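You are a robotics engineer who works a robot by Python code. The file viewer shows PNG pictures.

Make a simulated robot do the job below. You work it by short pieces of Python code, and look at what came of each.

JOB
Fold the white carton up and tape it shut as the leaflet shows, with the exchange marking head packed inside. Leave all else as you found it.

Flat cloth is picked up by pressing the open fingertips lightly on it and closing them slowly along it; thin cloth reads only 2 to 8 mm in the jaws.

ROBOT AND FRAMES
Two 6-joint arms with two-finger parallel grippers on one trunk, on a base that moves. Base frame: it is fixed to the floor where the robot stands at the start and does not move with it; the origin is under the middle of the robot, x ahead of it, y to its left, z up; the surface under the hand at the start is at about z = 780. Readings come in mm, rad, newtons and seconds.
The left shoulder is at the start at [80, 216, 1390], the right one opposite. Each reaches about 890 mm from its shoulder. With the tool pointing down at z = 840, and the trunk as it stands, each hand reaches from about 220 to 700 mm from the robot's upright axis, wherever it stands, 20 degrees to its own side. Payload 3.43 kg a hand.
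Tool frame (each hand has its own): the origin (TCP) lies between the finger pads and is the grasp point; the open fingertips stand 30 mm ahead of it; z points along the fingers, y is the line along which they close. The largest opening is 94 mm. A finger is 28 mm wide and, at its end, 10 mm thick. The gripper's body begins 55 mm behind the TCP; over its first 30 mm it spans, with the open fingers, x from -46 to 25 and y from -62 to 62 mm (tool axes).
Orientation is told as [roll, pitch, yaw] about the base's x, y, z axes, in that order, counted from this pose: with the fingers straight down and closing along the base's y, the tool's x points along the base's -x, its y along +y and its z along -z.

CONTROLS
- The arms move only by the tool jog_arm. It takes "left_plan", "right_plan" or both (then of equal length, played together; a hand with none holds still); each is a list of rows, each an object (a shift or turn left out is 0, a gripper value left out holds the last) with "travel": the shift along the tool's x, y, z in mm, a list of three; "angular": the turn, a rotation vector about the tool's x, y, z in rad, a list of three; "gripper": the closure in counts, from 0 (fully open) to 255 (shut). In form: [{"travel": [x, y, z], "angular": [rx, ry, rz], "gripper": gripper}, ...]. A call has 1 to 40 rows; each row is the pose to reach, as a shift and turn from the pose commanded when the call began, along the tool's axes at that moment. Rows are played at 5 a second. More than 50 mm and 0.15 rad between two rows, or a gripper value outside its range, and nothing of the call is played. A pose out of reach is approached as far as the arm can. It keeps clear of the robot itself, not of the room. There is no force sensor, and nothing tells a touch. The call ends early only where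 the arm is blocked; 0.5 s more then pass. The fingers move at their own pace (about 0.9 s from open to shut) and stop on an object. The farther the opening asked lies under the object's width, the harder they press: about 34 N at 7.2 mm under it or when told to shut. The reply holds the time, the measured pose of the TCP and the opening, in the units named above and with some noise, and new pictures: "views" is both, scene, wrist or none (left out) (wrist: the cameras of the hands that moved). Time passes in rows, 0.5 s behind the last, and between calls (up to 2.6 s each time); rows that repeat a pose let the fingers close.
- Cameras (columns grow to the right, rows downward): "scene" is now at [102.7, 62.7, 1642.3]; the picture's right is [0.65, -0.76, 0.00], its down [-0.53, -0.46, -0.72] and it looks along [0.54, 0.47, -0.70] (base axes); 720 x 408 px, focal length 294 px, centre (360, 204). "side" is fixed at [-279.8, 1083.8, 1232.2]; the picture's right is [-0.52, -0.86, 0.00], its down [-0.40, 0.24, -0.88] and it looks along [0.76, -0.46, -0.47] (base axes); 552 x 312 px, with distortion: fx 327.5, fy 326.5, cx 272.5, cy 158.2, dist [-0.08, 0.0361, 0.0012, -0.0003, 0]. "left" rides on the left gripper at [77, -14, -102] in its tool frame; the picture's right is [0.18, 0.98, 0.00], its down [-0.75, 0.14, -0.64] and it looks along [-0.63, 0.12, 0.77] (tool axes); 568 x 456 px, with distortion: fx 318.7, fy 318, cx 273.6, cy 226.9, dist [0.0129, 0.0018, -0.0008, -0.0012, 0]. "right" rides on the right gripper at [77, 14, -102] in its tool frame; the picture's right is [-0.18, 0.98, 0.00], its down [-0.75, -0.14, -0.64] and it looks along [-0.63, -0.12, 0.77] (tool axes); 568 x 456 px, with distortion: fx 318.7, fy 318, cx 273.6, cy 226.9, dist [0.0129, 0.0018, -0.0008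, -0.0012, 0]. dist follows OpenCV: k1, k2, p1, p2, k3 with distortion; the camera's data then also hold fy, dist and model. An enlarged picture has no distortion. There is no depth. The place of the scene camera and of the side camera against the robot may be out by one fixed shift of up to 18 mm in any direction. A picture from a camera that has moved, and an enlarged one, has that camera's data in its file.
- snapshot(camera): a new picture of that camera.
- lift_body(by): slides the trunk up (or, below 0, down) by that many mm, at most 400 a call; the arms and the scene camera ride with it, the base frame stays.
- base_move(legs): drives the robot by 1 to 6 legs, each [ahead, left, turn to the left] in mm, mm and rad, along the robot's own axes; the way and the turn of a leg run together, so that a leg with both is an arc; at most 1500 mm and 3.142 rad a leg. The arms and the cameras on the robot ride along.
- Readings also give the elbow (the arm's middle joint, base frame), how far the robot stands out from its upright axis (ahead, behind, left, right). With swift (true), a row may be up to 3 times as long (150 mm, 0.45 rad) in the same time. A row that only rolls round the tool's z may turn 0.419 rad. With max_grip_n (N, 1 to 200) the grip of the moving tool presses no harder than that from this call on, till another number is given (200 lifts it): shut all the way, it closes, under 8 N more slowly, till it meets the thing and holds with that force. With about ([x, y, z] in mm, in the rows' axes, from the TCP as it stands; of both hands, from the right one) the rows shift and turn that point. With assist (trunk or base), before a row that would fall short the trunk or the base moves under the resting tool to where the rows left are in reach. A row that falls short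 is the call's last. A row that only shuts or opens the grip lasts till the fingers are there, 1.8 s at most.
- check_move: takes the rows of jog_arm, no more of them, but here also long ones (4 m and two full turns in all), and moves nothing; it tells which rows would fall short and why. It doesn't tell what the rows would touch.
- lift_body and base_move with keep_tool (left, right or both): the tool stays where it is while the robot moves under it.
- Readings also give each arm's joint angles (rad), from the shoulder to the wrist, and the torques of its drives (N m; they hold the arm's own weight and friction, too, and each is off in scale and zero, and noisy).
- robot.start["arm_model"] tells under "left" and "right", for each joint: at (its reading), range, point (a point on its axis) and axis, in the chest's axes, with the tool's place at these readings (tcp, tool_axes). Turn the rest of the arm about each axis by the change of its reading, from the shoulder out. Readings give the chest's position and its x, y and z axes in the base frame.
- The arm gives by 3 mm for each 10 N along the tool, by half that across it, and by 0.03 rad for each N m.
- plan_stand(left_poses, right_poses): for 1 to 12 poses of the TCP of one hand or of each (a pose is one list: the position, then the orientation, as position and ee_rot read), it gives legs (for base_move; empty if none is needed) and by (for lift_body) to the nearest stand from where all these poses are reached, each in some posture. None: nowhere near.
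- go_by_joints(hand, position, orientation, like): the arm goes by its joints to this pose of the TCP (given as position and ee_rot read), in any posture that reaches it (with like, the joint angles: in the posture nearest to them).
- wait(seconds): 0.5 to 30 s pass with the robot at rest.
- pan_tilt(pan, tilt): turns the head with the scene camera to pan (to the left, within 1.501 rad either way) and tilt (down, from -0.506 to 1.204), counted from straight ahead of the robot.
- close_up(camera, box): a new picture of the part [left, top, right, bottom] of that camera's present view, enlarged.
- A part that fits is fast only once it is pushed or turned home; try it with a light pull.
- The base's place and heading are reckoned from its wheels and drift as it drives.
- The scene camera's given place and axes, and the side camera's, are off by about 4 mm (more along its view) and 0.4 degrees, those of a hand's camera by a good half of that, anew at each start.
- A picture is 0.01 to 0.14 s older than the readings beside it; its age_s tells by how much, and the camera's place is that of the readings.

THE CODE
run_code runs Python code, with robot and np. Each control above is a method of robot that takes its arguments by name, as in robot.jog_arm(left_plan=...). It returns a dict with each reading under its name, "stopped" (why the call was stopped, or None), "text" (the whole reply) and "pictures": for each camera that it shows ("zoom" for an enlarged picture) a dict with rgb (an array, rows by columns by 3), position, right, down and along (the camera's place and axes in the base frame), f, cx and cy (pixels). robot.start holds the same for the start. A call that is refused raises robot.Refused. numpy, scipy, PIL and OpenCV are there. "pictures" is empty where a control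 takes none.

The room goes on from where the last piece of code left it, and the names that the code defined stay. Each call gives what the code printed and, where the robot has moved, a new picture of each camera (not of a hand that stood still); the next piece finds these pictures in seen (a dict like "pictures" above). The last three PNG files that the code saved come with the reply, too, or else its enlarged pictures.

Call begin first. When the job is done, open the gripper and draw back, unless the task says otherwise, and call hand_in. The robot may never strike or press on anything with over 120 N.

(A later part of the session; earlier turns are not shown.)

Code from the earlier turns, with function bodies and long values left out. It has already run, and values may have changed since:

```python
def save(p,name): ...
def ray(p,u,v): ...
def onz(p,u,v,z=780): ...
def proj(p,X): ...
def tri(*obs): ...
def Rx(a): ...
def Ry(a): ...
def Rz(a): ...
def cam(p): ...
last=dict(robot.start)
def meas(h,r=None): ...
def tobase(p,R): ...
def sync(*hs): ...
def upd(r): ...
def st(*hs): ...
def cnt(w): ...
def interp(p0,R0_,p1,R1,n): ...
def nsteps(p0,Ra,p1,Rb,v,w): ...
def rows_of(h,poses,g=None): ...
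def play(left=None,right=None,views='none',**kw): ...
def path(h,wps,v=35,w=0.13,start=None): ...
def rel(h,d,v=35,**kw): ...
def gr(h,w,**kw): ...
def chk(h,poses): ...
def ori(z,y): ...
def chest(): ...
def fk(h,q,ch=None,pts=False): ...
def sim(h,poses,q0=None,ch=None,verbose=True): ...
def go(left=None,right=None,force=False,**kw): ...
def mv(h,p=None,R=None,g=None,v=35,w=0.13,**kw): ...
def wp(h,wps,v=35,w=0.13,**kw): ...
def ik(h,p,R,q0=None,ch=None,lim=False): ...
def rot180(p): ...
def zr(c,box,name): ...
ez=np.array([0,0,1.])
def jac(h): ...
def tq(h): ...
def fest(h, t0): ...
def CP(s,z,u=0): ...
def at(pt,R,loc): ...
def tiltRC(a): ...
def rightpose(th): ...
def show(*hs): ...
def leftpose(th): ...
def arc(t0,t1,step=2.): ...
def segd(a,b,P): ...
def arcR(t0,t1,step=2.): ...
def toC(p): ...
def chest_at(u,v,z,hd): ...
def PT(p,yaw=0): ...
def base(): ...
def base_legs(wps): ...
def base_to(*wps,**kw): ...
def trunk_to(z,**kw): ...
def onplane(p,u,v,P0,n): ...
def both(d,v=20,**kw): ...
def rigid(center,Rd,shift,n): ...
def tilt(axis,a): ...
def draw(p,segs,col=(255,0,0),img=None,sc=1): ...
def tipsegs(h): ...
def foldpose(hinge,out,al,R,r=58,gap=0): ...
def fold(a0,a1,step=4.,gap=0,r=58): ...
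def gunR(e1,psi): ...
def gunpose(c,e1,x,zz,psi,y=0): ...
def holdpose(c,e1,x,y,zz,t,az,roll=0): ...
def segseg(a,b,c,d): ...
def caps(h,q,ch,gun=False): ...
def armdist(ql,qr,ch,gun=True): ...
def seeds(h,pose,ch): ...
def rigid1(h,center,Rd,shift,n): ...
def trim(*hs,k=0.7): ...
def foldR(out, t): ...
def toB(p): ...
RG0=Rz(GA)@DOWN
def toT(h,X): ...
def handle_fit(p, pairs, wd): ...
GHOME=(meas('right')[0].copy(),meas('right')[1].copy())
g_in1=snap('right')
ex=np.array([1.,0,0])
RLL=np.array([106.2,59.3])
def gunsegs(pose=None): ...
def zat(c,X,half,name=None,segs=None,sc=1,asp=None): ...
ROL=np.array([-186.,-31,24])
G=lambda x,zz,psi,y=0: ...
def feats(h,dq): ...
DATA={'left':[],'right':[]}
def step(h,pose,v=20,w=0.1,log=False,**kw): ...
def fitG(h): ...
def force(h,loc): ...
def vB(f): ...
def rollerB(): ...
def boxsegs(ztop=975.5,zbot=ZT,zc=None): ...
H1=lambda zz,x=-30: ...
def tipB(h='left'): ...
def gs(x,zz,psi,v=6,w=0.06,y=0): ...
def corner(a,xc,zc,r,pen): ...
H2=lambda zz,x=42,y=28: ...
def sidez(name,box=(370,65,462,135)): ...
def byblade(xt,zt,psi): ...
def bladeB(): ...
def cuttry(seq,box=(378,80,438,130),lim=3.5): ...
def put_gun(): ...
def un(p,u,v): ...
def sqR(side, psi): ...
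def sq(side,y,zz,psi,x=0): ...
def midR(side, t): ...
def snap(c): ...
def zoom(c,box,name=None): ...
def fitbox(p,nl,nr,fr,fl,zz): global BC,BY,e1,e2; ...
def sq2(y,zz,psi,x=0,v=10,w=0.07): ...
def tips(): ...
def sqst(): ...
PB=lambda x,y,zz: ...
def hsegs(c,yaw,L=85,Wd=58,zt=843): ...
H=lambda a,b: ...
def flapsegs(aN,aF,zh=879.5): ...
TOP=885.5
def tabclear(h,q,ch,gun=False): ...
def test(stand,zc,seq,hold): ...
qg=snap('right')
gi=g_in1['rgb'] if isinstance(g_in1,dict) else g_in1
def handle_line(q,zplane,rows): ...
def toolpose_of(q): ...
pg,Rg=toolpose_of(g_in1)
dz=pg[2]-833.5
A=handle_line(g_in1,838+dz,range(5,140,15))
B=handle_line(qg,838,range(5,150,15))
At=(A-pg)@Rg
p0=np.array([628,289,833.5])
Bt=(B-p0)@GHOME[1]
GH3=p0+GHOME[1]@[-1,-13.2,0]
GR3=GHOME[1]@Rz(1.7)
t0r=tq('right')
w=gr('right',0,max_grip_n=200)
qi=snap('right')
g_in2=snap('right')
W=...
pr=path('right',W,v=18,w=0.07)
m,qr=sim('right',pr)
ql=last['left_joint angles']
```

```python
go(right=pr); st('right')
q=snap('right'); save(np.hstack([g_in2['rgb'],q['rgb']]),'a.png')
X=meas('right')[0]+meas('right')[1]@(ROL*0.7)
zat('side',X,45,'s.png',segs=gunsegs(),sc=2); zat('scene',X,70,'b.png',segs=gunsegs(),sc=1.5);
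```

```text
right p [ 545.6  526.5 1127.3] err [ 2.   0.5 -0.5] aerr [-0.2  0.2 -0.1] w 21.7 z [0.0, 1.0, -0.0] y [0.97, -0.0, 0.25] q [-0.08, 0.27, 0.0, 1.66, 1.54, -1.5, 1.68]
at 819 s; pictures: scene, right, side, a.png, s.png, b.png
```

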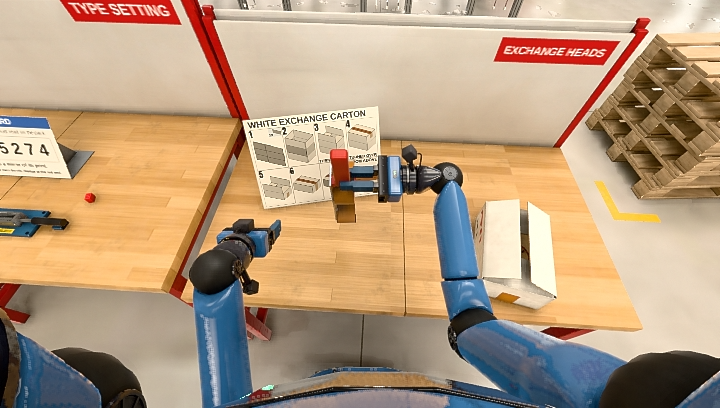

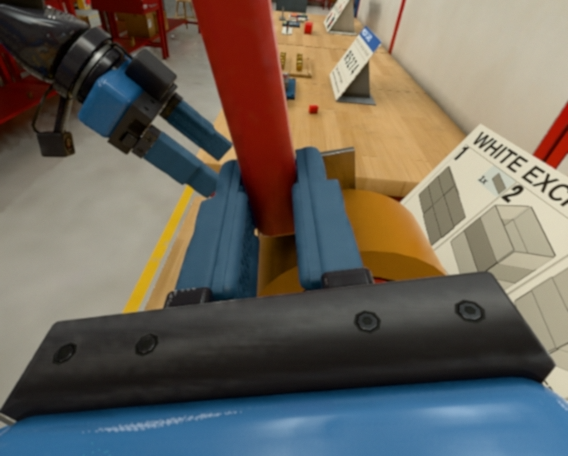

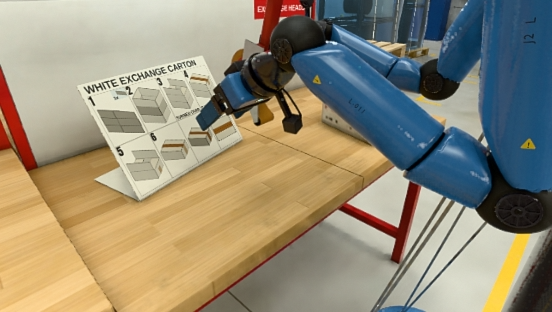

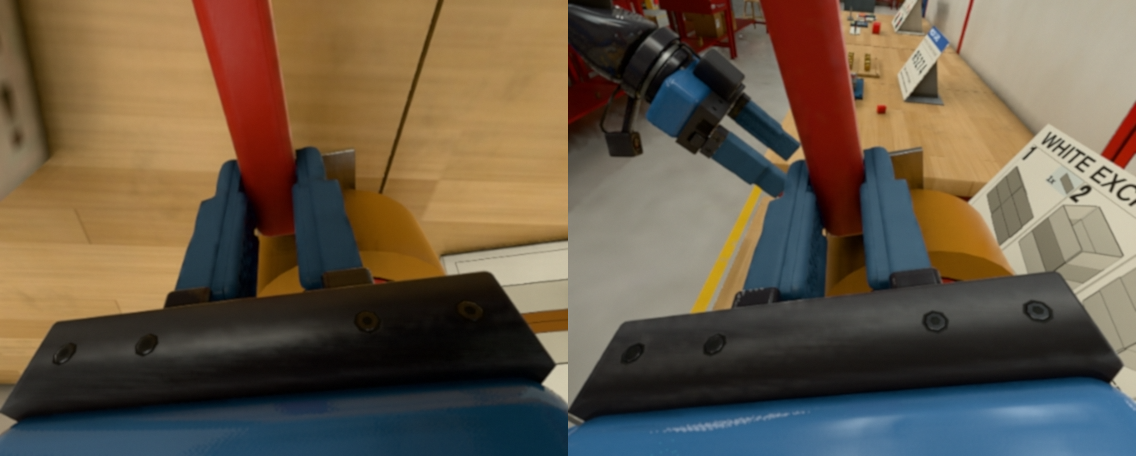

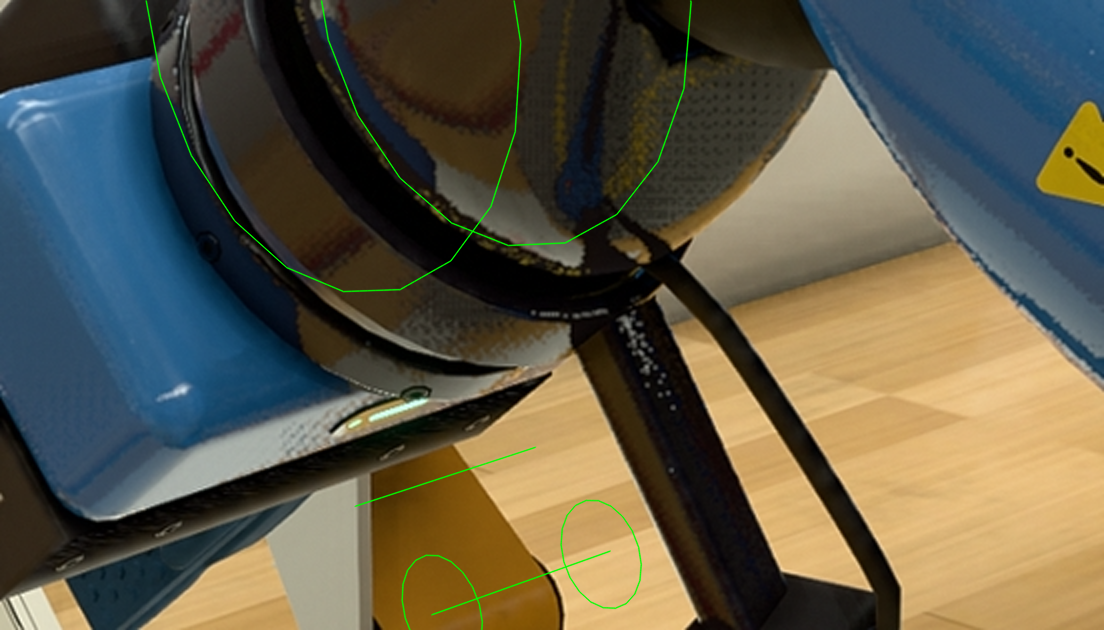

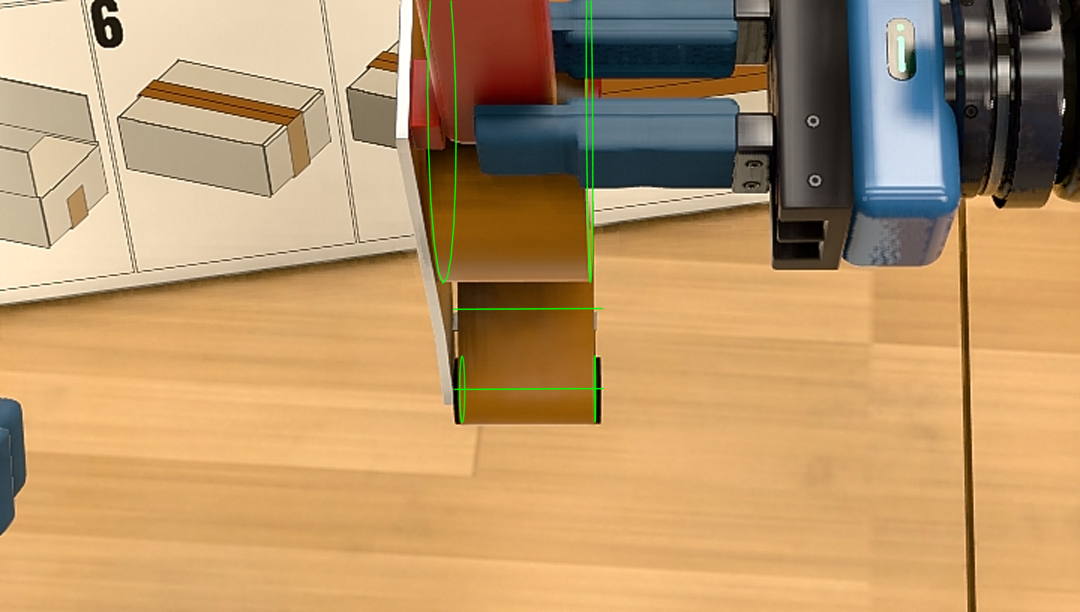

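```python
trunk_to(1450)
base_to((32,35,0)); st()
zq=zat('scene',PB(0,0,883),100,'b.png',segs=boxsegs(884),sc=1.5); ql=snap('left'); save(draw(ql,boxsegs(884),(0,255,0),sc=2),'a.png')
```

```text
base (array([37.5, 43.8,  0. ]), np.float64(0.0))
left p [ 483.3  287.8 1097.4] err [0. 0. 0.] aerr [0. 0. 0.] w 70.1 z [0.77, -0.0, -0.64] y [0.01, 1.0, 0.0] q [0.15, -0.32, 0.0, 2.45, 0.12, -1.26, -0.14]
right p [ 557.7   65.3 1186.1] err [0. 0. 0.] aerr [0. 0. 0.] w 21.7 z [0.0, 1.0, -0.0] y [0.97, -0.0, 0.25] q [-0.08, 0.27, 0.0, 1.66, 1.54, -1.5, 1.68]
at 824 s; pictures: scene, right, left, side, b.png, a.png
```

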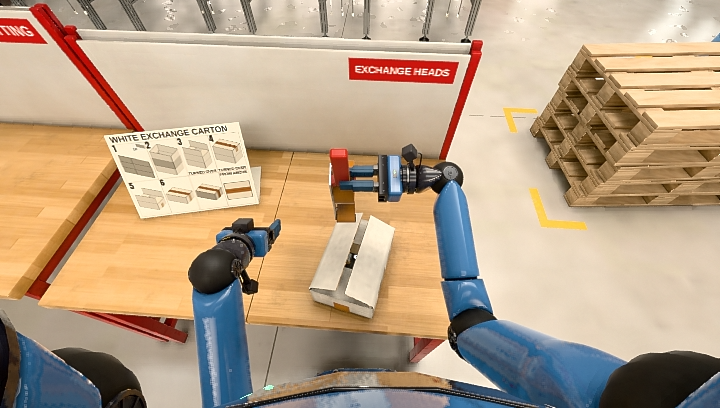

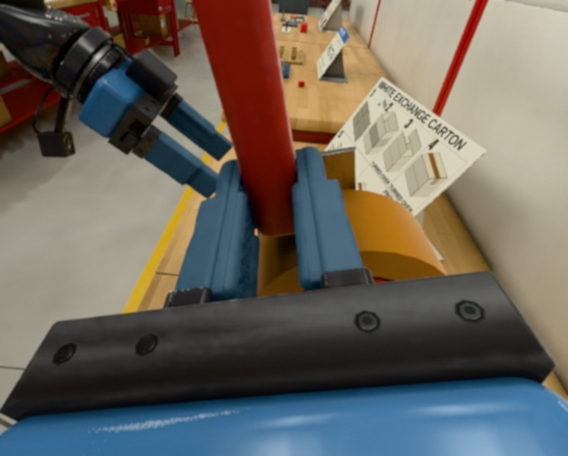

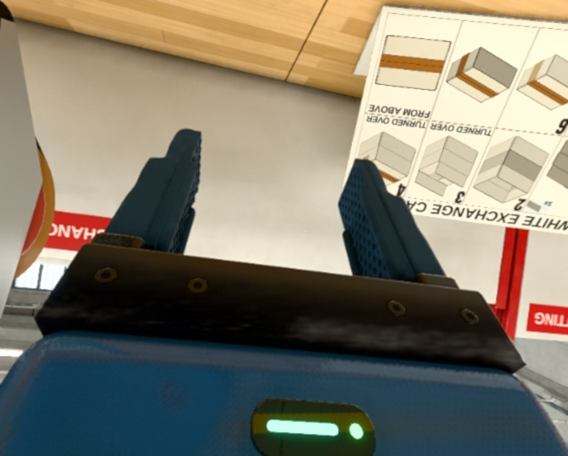

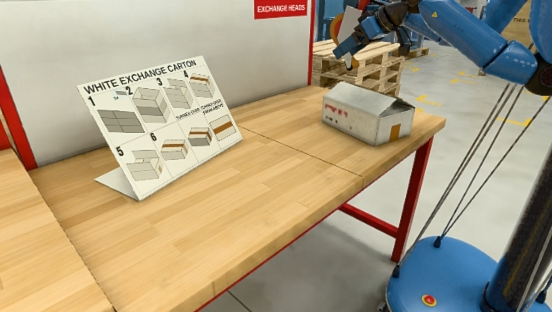

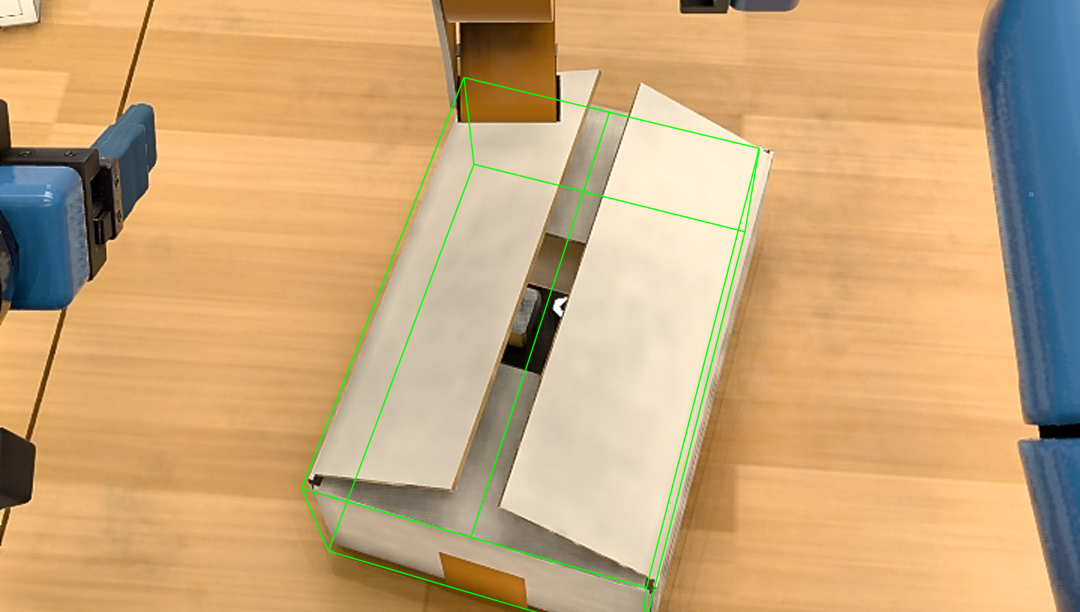

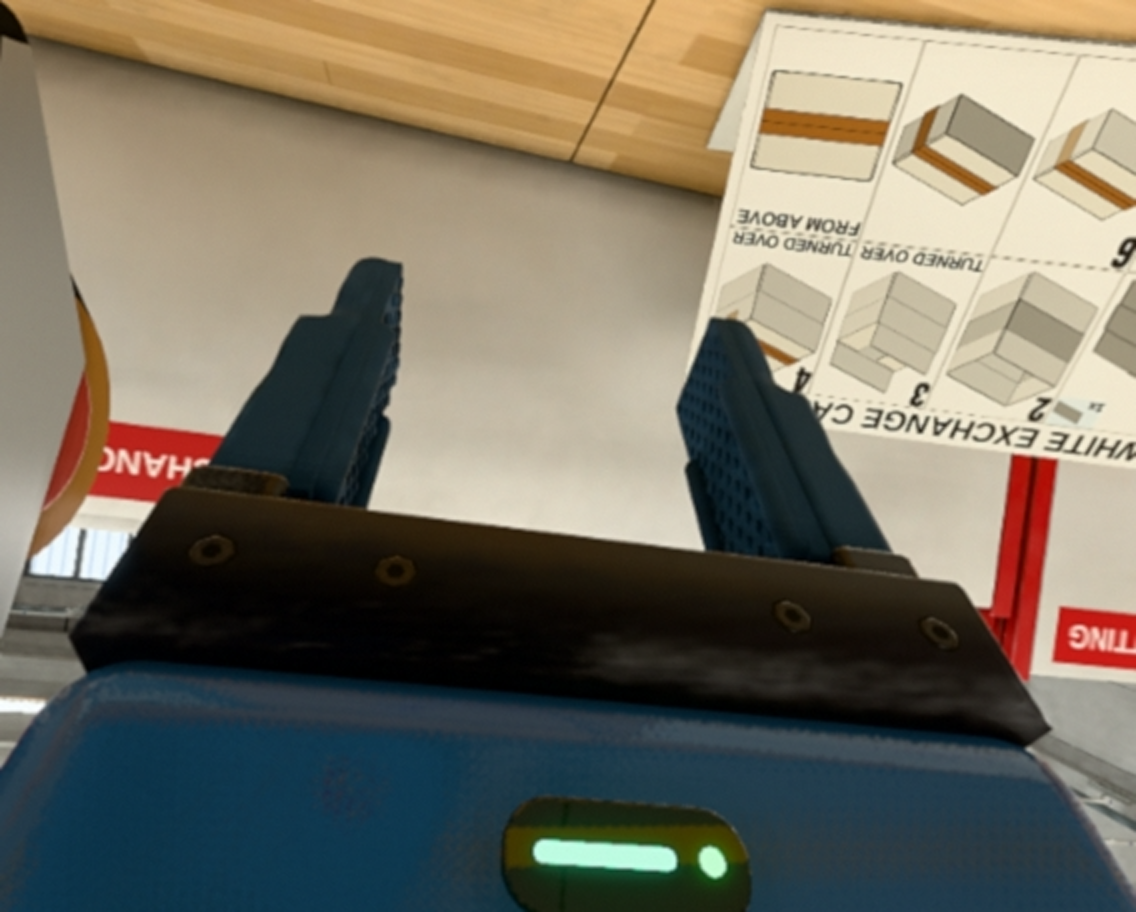

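```python
DZ=chest()[0][2]-1268; print(DZ,len(DATA['right']))
step('right',G(170,TOP+20+DZ,70),v=18,w=0.07)
zq=zat('scene',PB(0,0,883),100,'b.png',sc=1.5)
old=list(DATA['right'])
dry=[(165,TOP-52,55),(155,TOP-52,55),(148,TOP-52,55),(143,TOP-52,55),(139,TOP-52,55),(139,TOP-42,55),(139,TOP-30,56),(139,TOP-18,58),(139,TOP-6,60),(138,TOP+2,72),(136,TOP+7,90),(132,TOP+10,105),(126,TOP+10,120),(110,TOP+10,118),(90,TOP+10,115),(70,TOP+10,111),(50,TOP+10,108),(30,TOP+10,108),(10,TOP+10,108),(-12,TOP+10,108)]
for x,z,ps in dry:
    step('right',G(x,z+DZ,ps),v=7,w=0.07,log=True); print(x,z,ps,vB(force('right',ROL)),(rollerB()-[x,0,z+DZ]).round(1))
```

```text
179.0999999999999 31
165 833.5 55 [-0.1  0.7 -0. ] [-0.2  0.7 -0.3]
155 833.5 55 [-0.4  0.5 -0.4] [ 0.9  0.9 -0.6]
148 833.5 55 [-0.3  1.1 -0.6] [-0.7  1.   1.5]
143 833.5 55 [-0.1  0.3 -0.3] [-1.5  0.7  0.6]
139 833.5 55 [ 0.   0.1 -0.1] [-0.8  1.7  0.9]
139 843.5 55 [-0.1  0.3 -0.1] [-0.3  0.5 -0.7]
139 855.5 56 [-0.   1.  -0.4] [ 0.4  0.2 -1.3]
139 867.5 58 [-0.1  0.   0. ] [-0.2 -0.3 -0.6]
139 879.5 60 [-0.  -0.6  0.2] [-1.1  0.3  0.6]
138 887.5 72 [-0.1  0.5 -1. ] [-1.5  0.5 -0.1]
136 892.5 90 [ 0.1  0.6 -1. ] [-2.2  1.7  1.4]
132 895.5 105 [-0.  -0.3 -0.3] [-2.7  0.3  0.3]
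126 895.5 120 [-0.2 -0.2  0.1] [-0.5  0.1  0.3]
110 895.5 118 [ 0.4  0.1 -0.2] [-2.5  0.2 -1.4]
90 895.5 115 [ 0.5  1.1 -1. ] [-1.1  1.2  0.1]
70 895.5 111 [ 0.3  0.2 -0.1] [-1.3 -0.7  2.1]
50 895.5 108 [ 0.7  2.4 -1.6] [-1.  -0.1  1. ]
30 895.5 108 [ 0.3 -0.  -0.7] [ 0.8 -1.2  0. ]
10 895.5 108 [ 0.2  0.5 -0.6] [1.6 0.2 0.2]
-12 895.5 108 [ 0.3  0.1 -0.5] [ 1.1  0.6 -1.3]
at 853 s; pictures: scene, right, side, b.png
```

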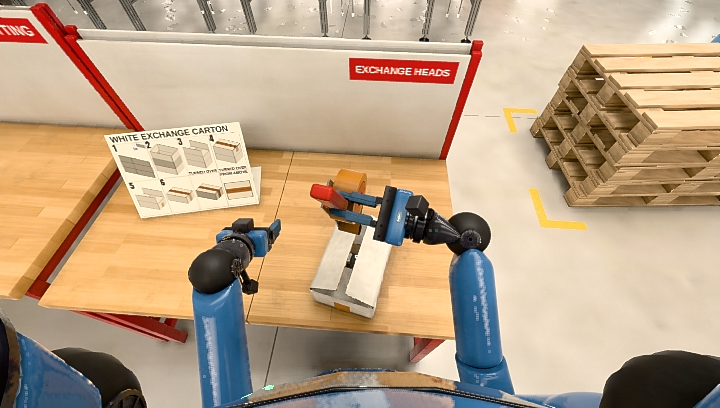

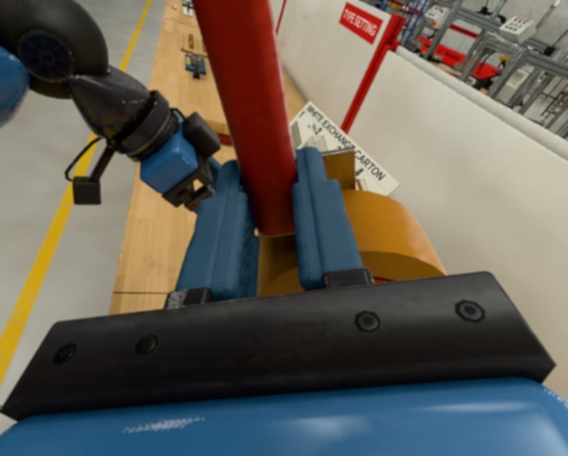

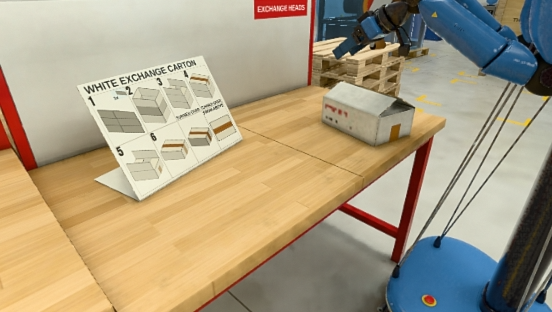

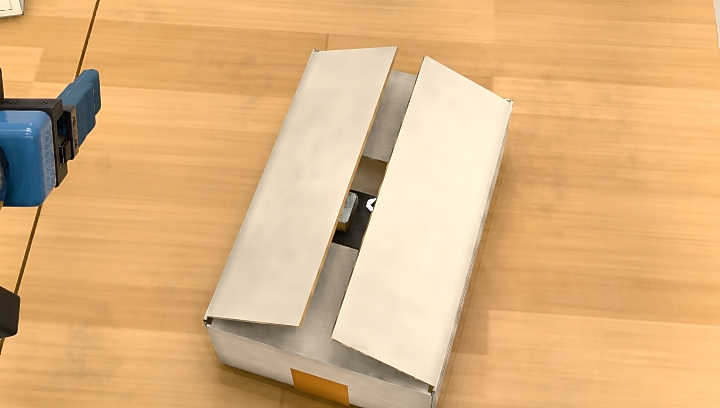

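```python
fitG('right')
fitbox(zq,(203.5,323),(435,393),(513.5,100),(314,49),882)
step('right',G(195,TOP+20+DZ,70),v=16,w=0.07)
pl=path('left',[H1(TOP+75+DZ)],v=25,w=0.1); m,ql=sim('left',pl); print(min(armdist(q,last['right_joint angles'],chest()) for q in ql))
```

```text
[0.28, 0.351, 0.202, 0.067, 0.065, 0.035] [0.02, -0.19, -0.11, -0.04, -0.03, -0.01]
L 264.7 W 185.6 yaws -16.82 -16.93
[512.3  66.    0. ]
left sim: n 10 margin 0.07 at (4, 3) err 0.000 jump 0.05 elbow zmin 1083 q_end [-0.16, 0.03, 0.0, 2.42, 0.59, -1.76, -0.5]
185.7013845444504
at 857 s; pictures: scene, right, side
```

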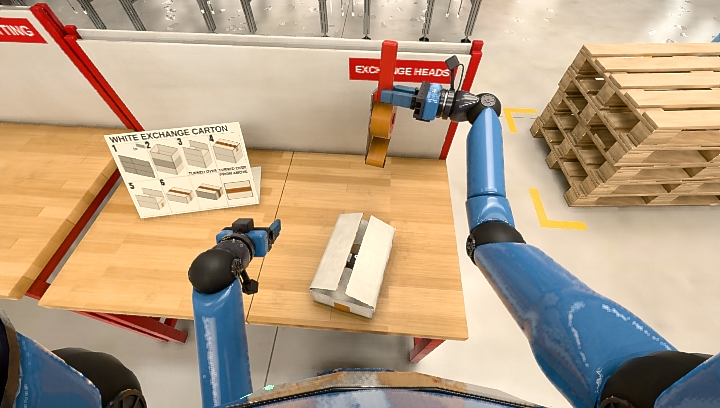

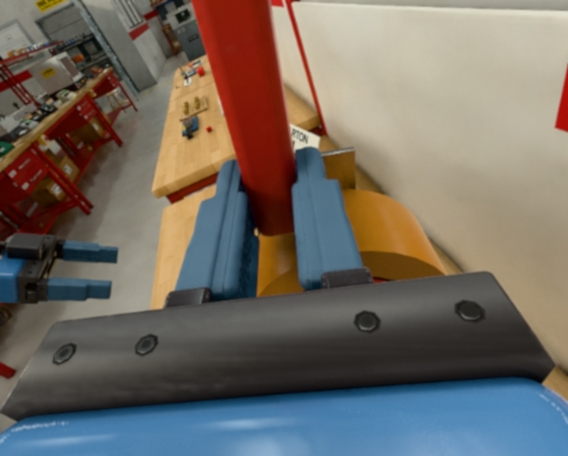

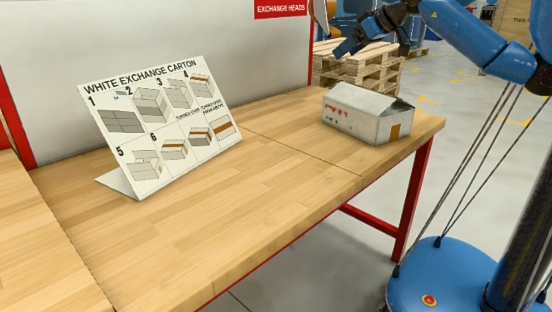

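```python
go(left=pl); trunk_to(1300); trunk_to(1268); st(); print(tipB(),rollerB())
zq=zat('scene',PB(20,0,900),130,'b.png',segs=boxsegs(884)+tipsegs('left')+gunsegs(),sc=1.5); ql_=snap('left'); save(draw(ql_,boxsegs(884),(0,255,0),sc=2),'a.png')
```

```text
left p [475.6  88.2 986.5] err [0. 0. 0.] aerr [0. 0. 0.] w 70.1 z [0.41, -0.62, -0.67] y [0.84, 0.55, 0.0] q [-0.15, 0.01, 0.0, 2.42, 0.6, -1.75, -0.52]
right p [ 753.6  -32.  1080.8] err [0. 0. 0.] aerr [0. 0. 0.] w 21.7 z [0.29, 0.96, -0.0] y [0.94, -0.28, -0.18] q [0.09, 0.72, 0.0, 1.16, 1.51, -1.38, 2.07]
[-30.7   1.6 957.2] [195.5  -0.3 903.3]
at 863 s; pictures: scene, right, left, side, b.png, a.png
```

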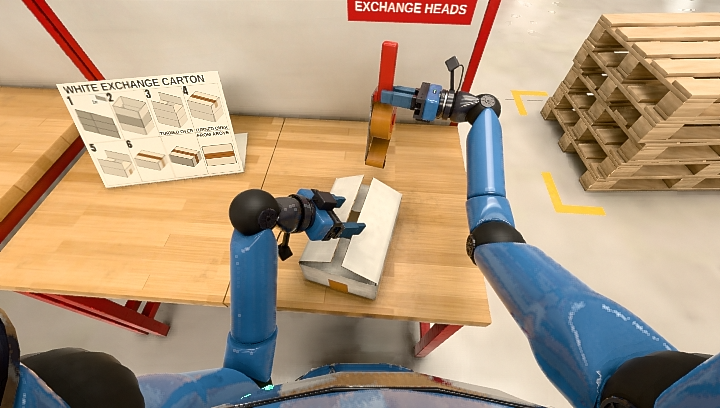

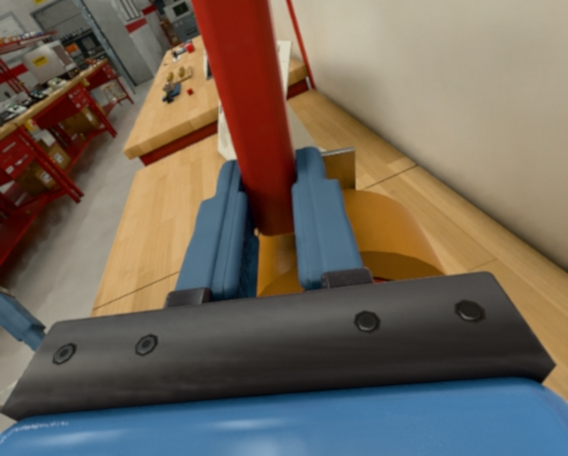

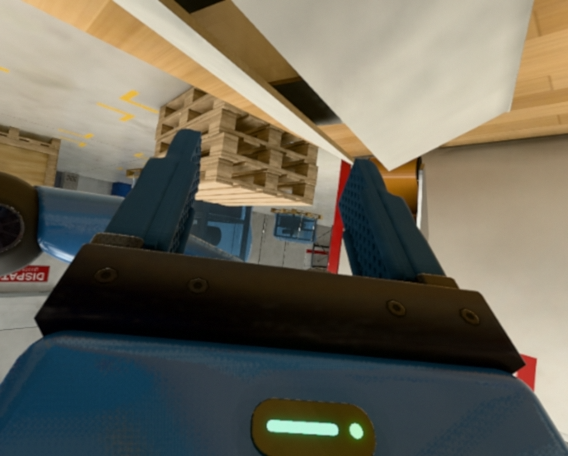

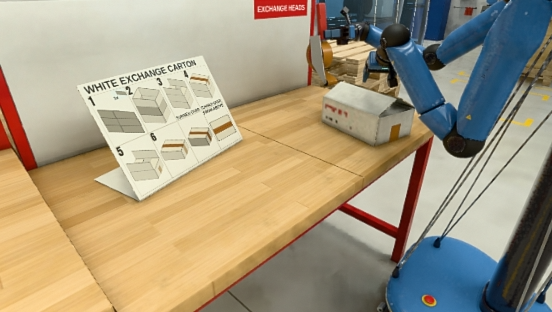

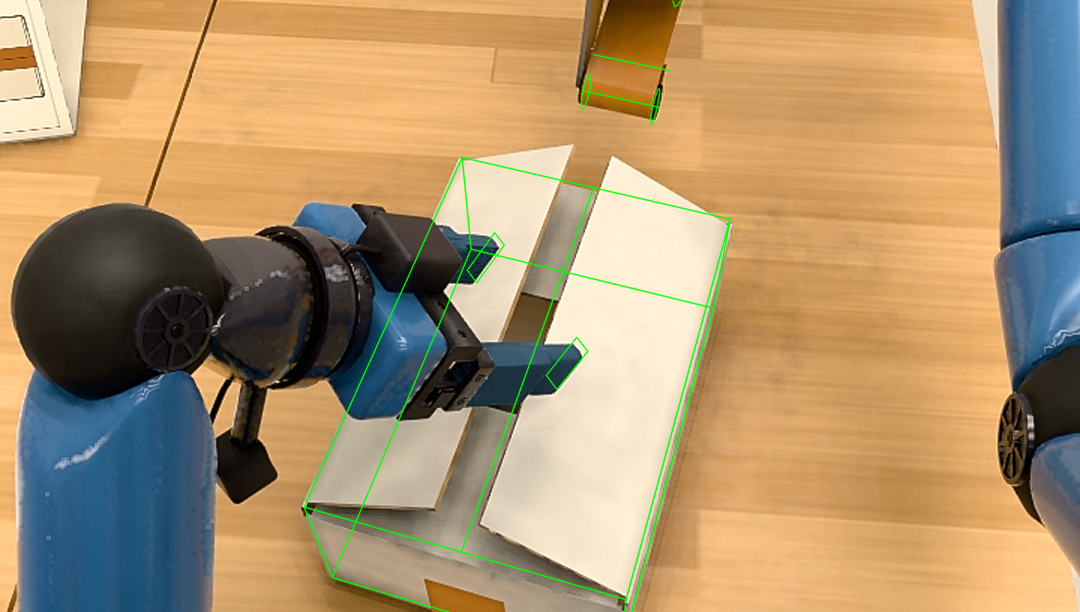

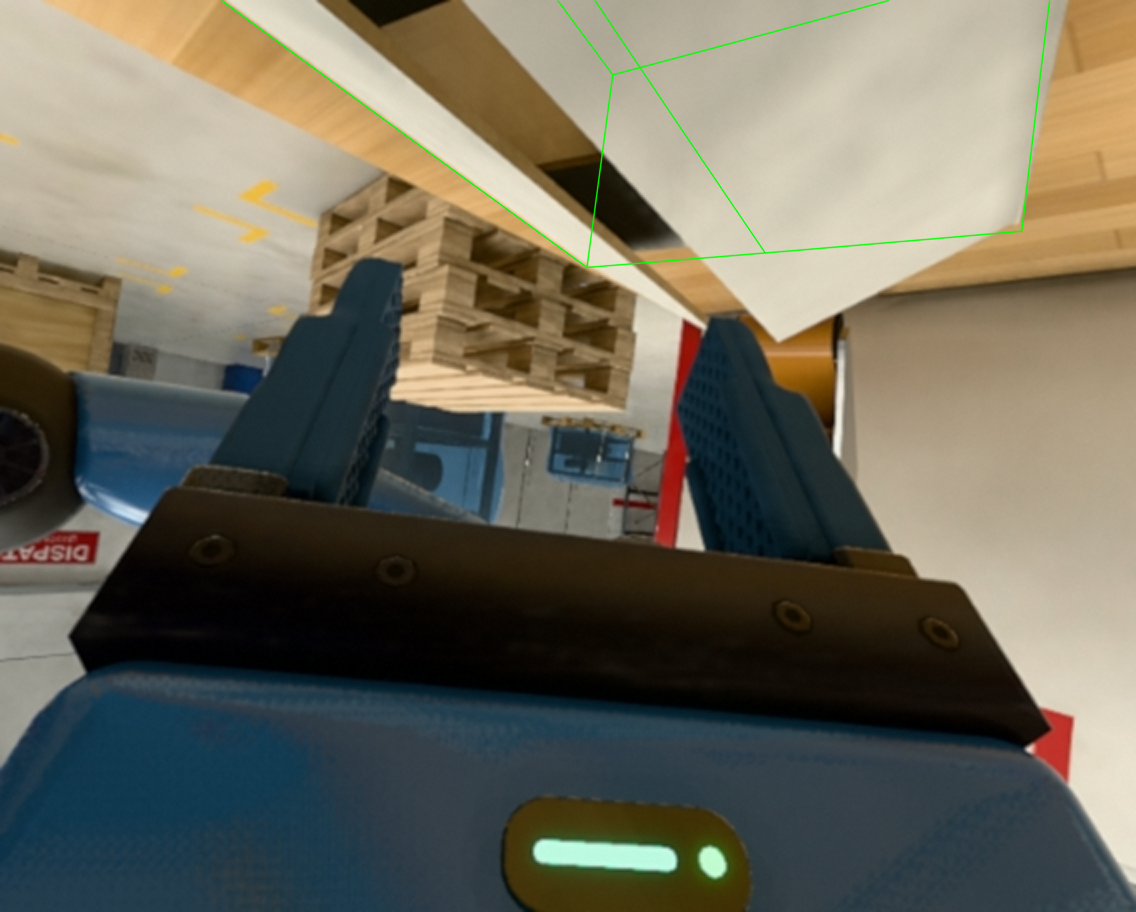

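```python
mv('left',*H1(935),v=8); tl=tq('left')
for z in (920,908,897,890,886,883,881,879):
    mv('left',*H1(z),v=5); f=vB(fest('left',tl)); print(z,tipB(),f)
    if f[2]<-17: break
zq=zat('scene',PB(20,0,900),130,'b.png',segs=boxsegs(885),sc=1.5); sidez('s.png',(300,50,440,150));
```

```text
920 [-31.7   1.1 920.7] [ 2.4 -0.1 -2. ]
908 [-31.6  -0.  908.5] [ 0.3  0.9 -3.5]
897 [-31.4  -0.3 898.9] [-0.6  2.  -5.8]
890 [-30.2  -1.1 892.1] [ 1.9  1.2 -7.5]
886 [-31.6  -0.4 887.4] [-0.2  0.7 -7. ]
883 [-31.   -0.6 885.3] [ 2.1  0.1 -8.8]
881 [-31.3  -0.6 884.8] [  2.2   0.1 -11.3]
879 [-31.6  -0.4 885. ] [  4.7  -0.1 -17.7]
at 870 s; pictures: scene, left, side, b.png, s.png
```

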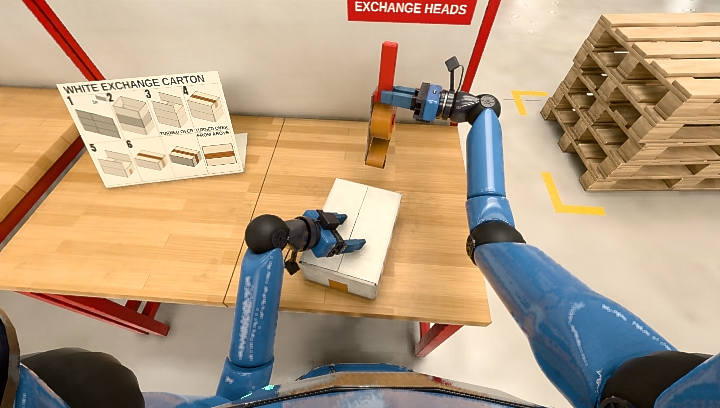

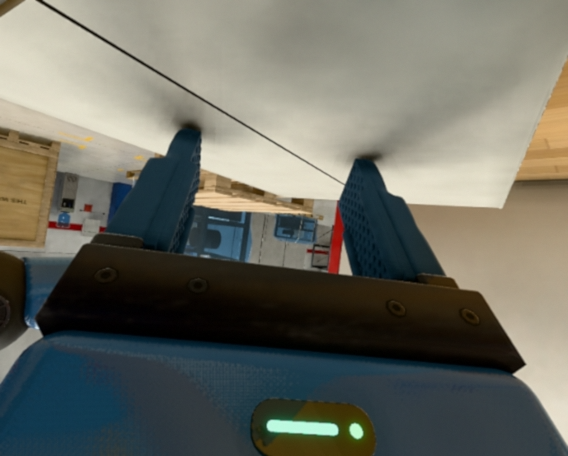

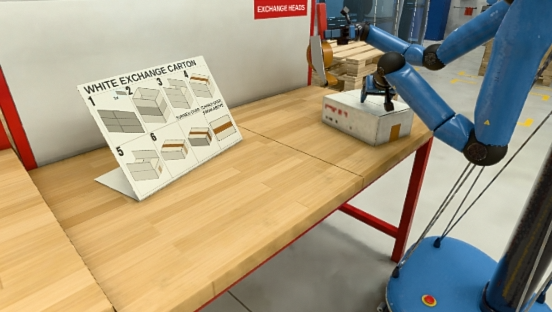

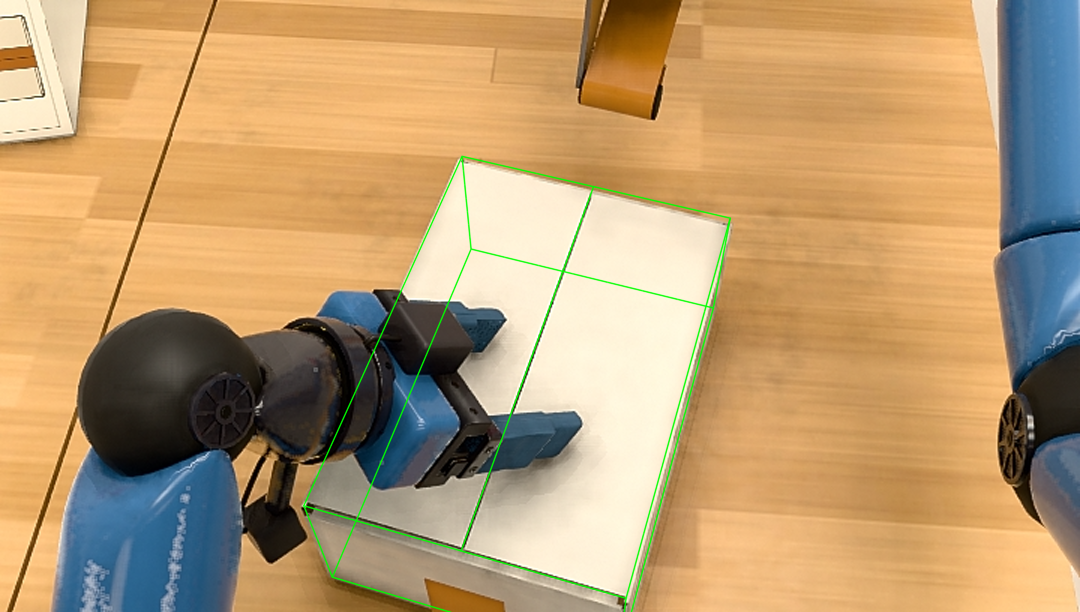

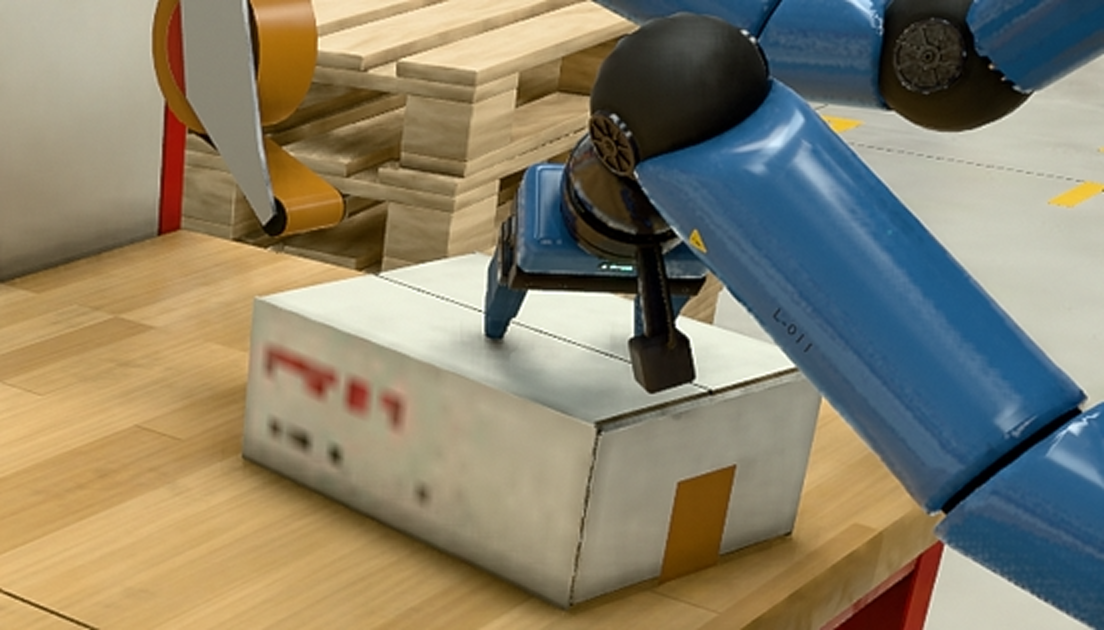

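```python
TOP=885.
step('right',G(178,TOP-20,62),v=10,w=0.06); gs(165,TOP-53,55,v=8)
for x in (155,150,147,145,143,141,139.5,138,136.5):
    f=gs(x,TOP-53,55,v=3)
    if f[0]<-5.0: break
xc=x
sidez('s.png',(290,60,390,150));
```

```text
cmd 165 832.0 55 roller [165.    0.9 831.4] F [-0.   0.3 -0. ] w 21.7 | left [-31.9  -0.3 885. ] [  5.7  -1.  -17. ]
cmd 155 832.0 55 roller [154.2   0.8 833.1] F [ 0.1 -0.  -0.2] w 21.7 | left [-31.9  -0.3 885. ] [  4.    0.2 -15.9]
cmd 150 832.0 55 roller [149.5   1.1 833.1] F [-0.  -0.  -0.1] w 21.7 | left [-31.9  -0.3 885. ] [  4.7  -0.6 -16.3]
cmd 147 832.0 55 roller [145.1   0.5 833.5] F [-0.   0.   0.1] w 21.7 | left [-31.9  -0.3 885. ] [  3.7  -0.6 -15.7]
cmd 145 832.0 55 roller [146.1  -0.4 831.4] F [-0.5 -0.3  0.2] w 21.7 | left [-31.9  -0.3 885. ] [  4.7  -0.6 -16.5]
cmd 143 832.0 55 roller [145.3   0.4 831.6] F [-2.3  0.9 -0.4] w 21.7 | left [-31.8  -0.3 885. ] [  4.9  -0.3 -16.6]
cmd 141 832.0 55 roller [144.6   1.1 830.9] F [-3.9  0.4 -0.6] w 21.7 | left [-31.6  -0.3 885. ] [  4.5  -0.2 -16.4]
cmd 139.5 832.0 55 roller [144.7   1.2 831.6] F [-5.   0.7 -0.8] w 21.7 | left [-31.5  -0.3 885. ] [  5.   -0.3 -17.1]
at 878 s; pictures: scene, right, side, s.png
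```

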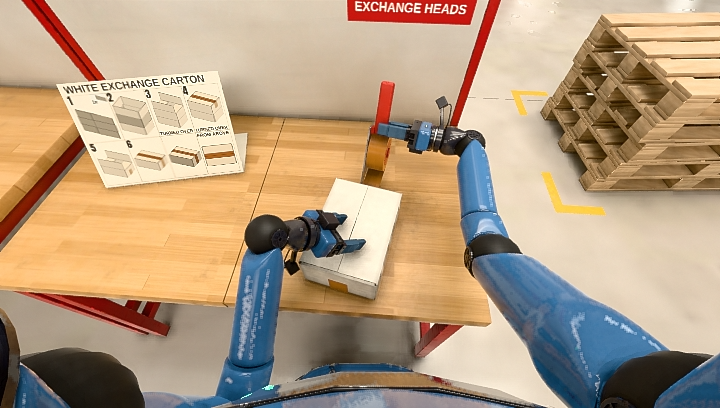

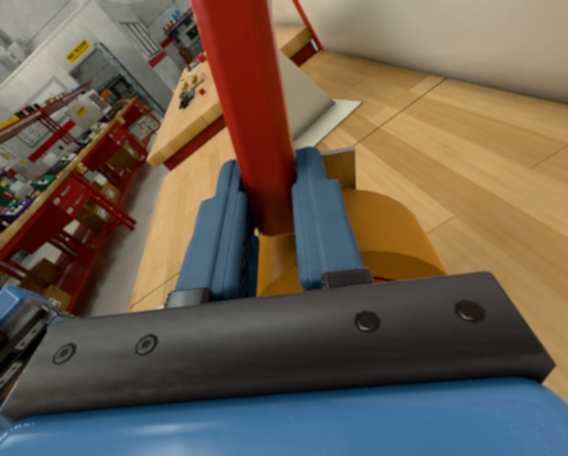

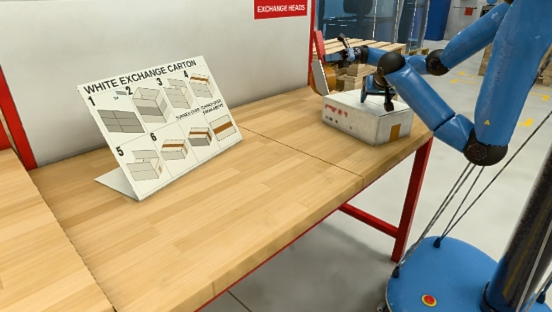

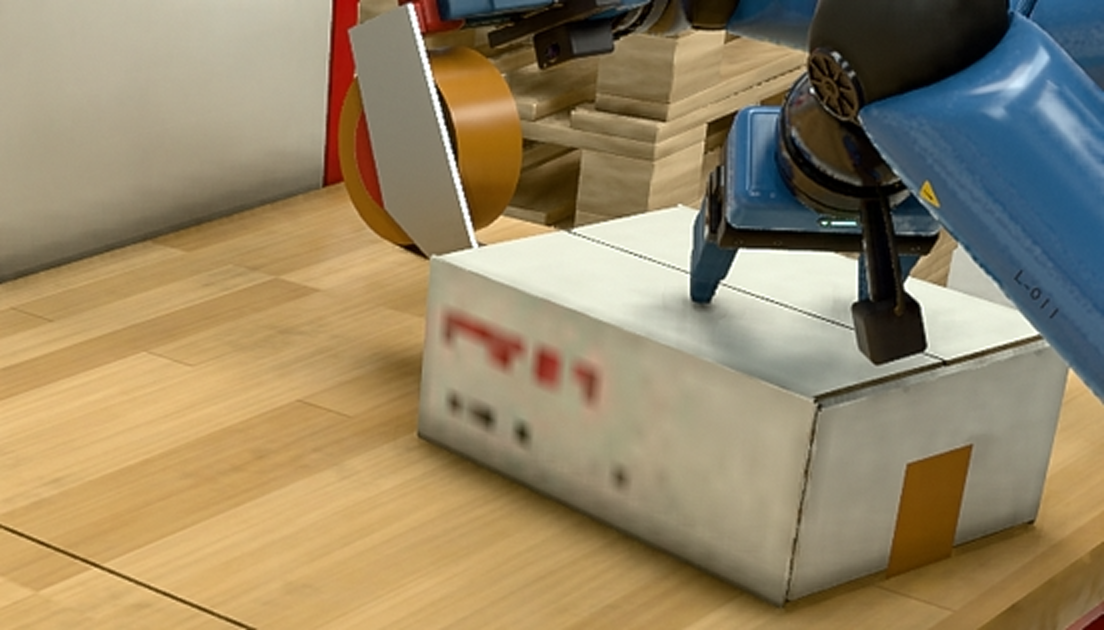

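```python
xc=138.3
f=gs(xc,TOP-55,55,v=2)
for z,ps in ((TOP-48,55),(TOP-41,55),(TOP-34,56),(TOP-27,56),(TOP-20,57),(TOP-13,58),(TOP-7,60)):
    f=gs(round(xc,1),z,ps,v=3)
    xc+=np.clip((-f[0]-6.0)*0.6,-1.2,1.2)
zq=zat('scene',PB(110,0,900),50,'b.png',segs=boxsegs(885),sc=1.5);
```

```text
cmd 138.3 830.0 55 roller [143.9  -0.  829.4] F [-6.3  0.1 -0.5] w 21.7 | left [-31.3  -0.3 885. ] [  4.9  -0.5 -16.8]
cmd 138.3 837.0 55 roller [143.7   0.7 833.4] F [-6.1  1.3 -0.1] w 21.7 | left [-31.3  -0.3 885. ] [  4.3  -0.4 -16.9]
cmd 138.4 844.0 55 roller [143.   -1.6 842.3] F [-5.   0.4  0.2] w 21.7 | left [-31.3  -0.3 885. ] [  5.9  -0.7 -17.8]
cmd 137.8 851.0 56 roller [143.5  -0.3 849.8] F [-6.3 -0.2  1. ] w 21.7 | left [-31.2  -0.3 885. ] [  5.2  -0.8 -17.3]
cmd 138.0 858.0 56 roller [142.8  -0.9 856.4] F [-6.3  0.3  0.3] w 21.7 | left [-31.2  -0.3 885. ] [  4.7  -0.6 -17.3]
cmd 138.2 865.0 57 roller [143.4  -0.4 864.4] F [-5.5  0.1  0.3] w 21.7 | left [-31.2  -0.3 885. ] [  5.8  -0.8 -17.9]
cmd 137.9 872.0 58 roller [142.9   1.1 869.6] F [-6.2  0.6  0.2] w 21.7 | left [-31.2  -0.3 885. ] [  5.9  -1.2 -18. ]
cmd 138.0 878.0 60 roller [143.2  -1.3 877.1] F [-5.9 -0.2  0.1] w 21.7 | left [-31.1  -0.3 884.9] [  5.5  -0.6 -17.7]
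at 886 s; pictures: scene, right, side, b.png
```

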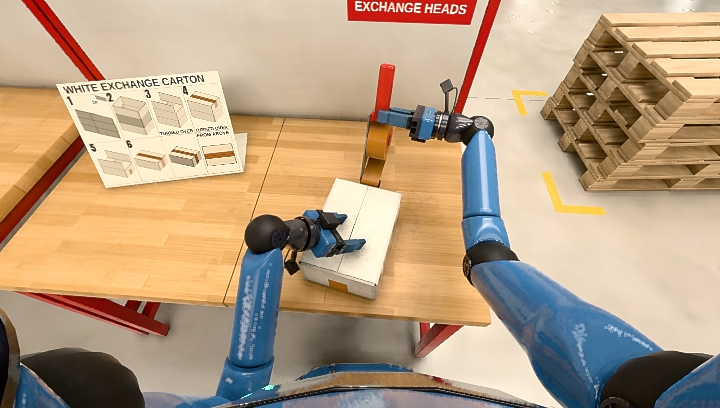

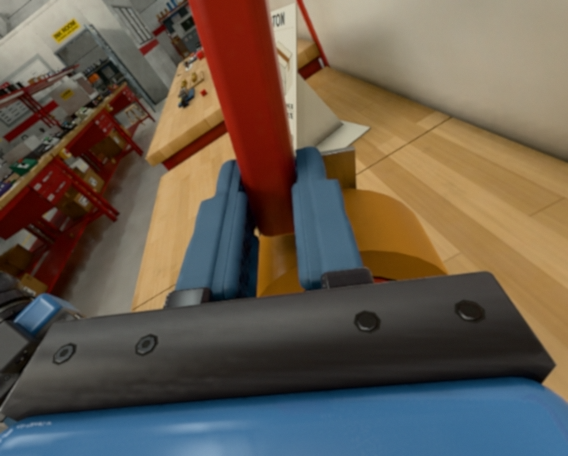

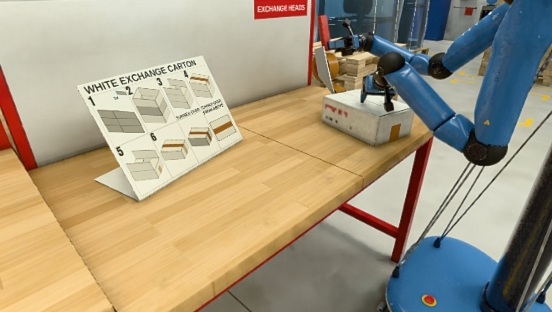

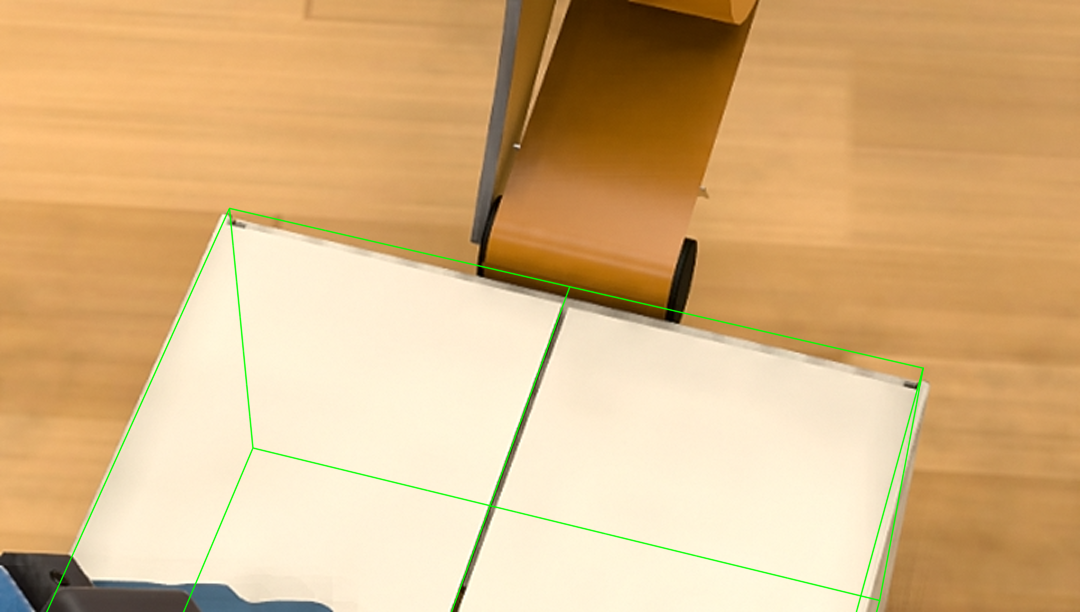

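```python
for x,z,ps in ((138,TOP-2,63),(137,TOP+2,72),(135,TOP+5.5,84),(132,TOP+8,96),(128,TOP+9.5,108),(123,TOP+10,118)):
    f=gs(x,z,ps,v=2.5,w=0.05)
    if np.linalg.norm(f)>16: break
zq=zat('scene',PB(110,0,900),50,'b.png',sc=1.5); sidez('s.png',(290,60,390,150));
```

```text
cmd 138 883.0 63 roller [137.3   0.3 886.4] F [-3.   0.5 -4.5] w 21.7 | left [-31.9  -0.4 885. ] [  4.5  -0.8 -16.4]
cmd 137 887.0 72 roller [135.1   0.4 887.4] F [-1.6  0.4 -1.4] w 21.7 | left [-31.5  -0.3 885. ] [  5.1  -1.  -17. ]
cmd 135 890.5 84 roller [133.4   0.8 890.9] F [-0.1  0.  -0.4] w 21.7 | left [-31.6  -0.2 885. ] [  3.8  -0.1 -15.8]
cmd 132 893.0 96 roller [131.1   0.7 892.8] F [ 0.4  1.5 -1. ] w 21.7 | left [-31.6  -0.3 885. ] [  3.5   0.1 -15.4]
cmd 128 894.5 108 roller [127.3   0.7 895.8] F [ 0.1 -0.1  0.1] w 21.7 | left [-31.7  -0.3 885. ] [  4.9  -0.4 -16.4]
cmd 123 895.0 118 roller [122.3   0.8 894.4] F [ 0.7  1.4 -1. ] w 21.7 | left [-31.6  -0.2 885. ] [  4.6  -0.6 -16. ]
at 906 s; pictures: scene, right, side, b.png, s.png
```

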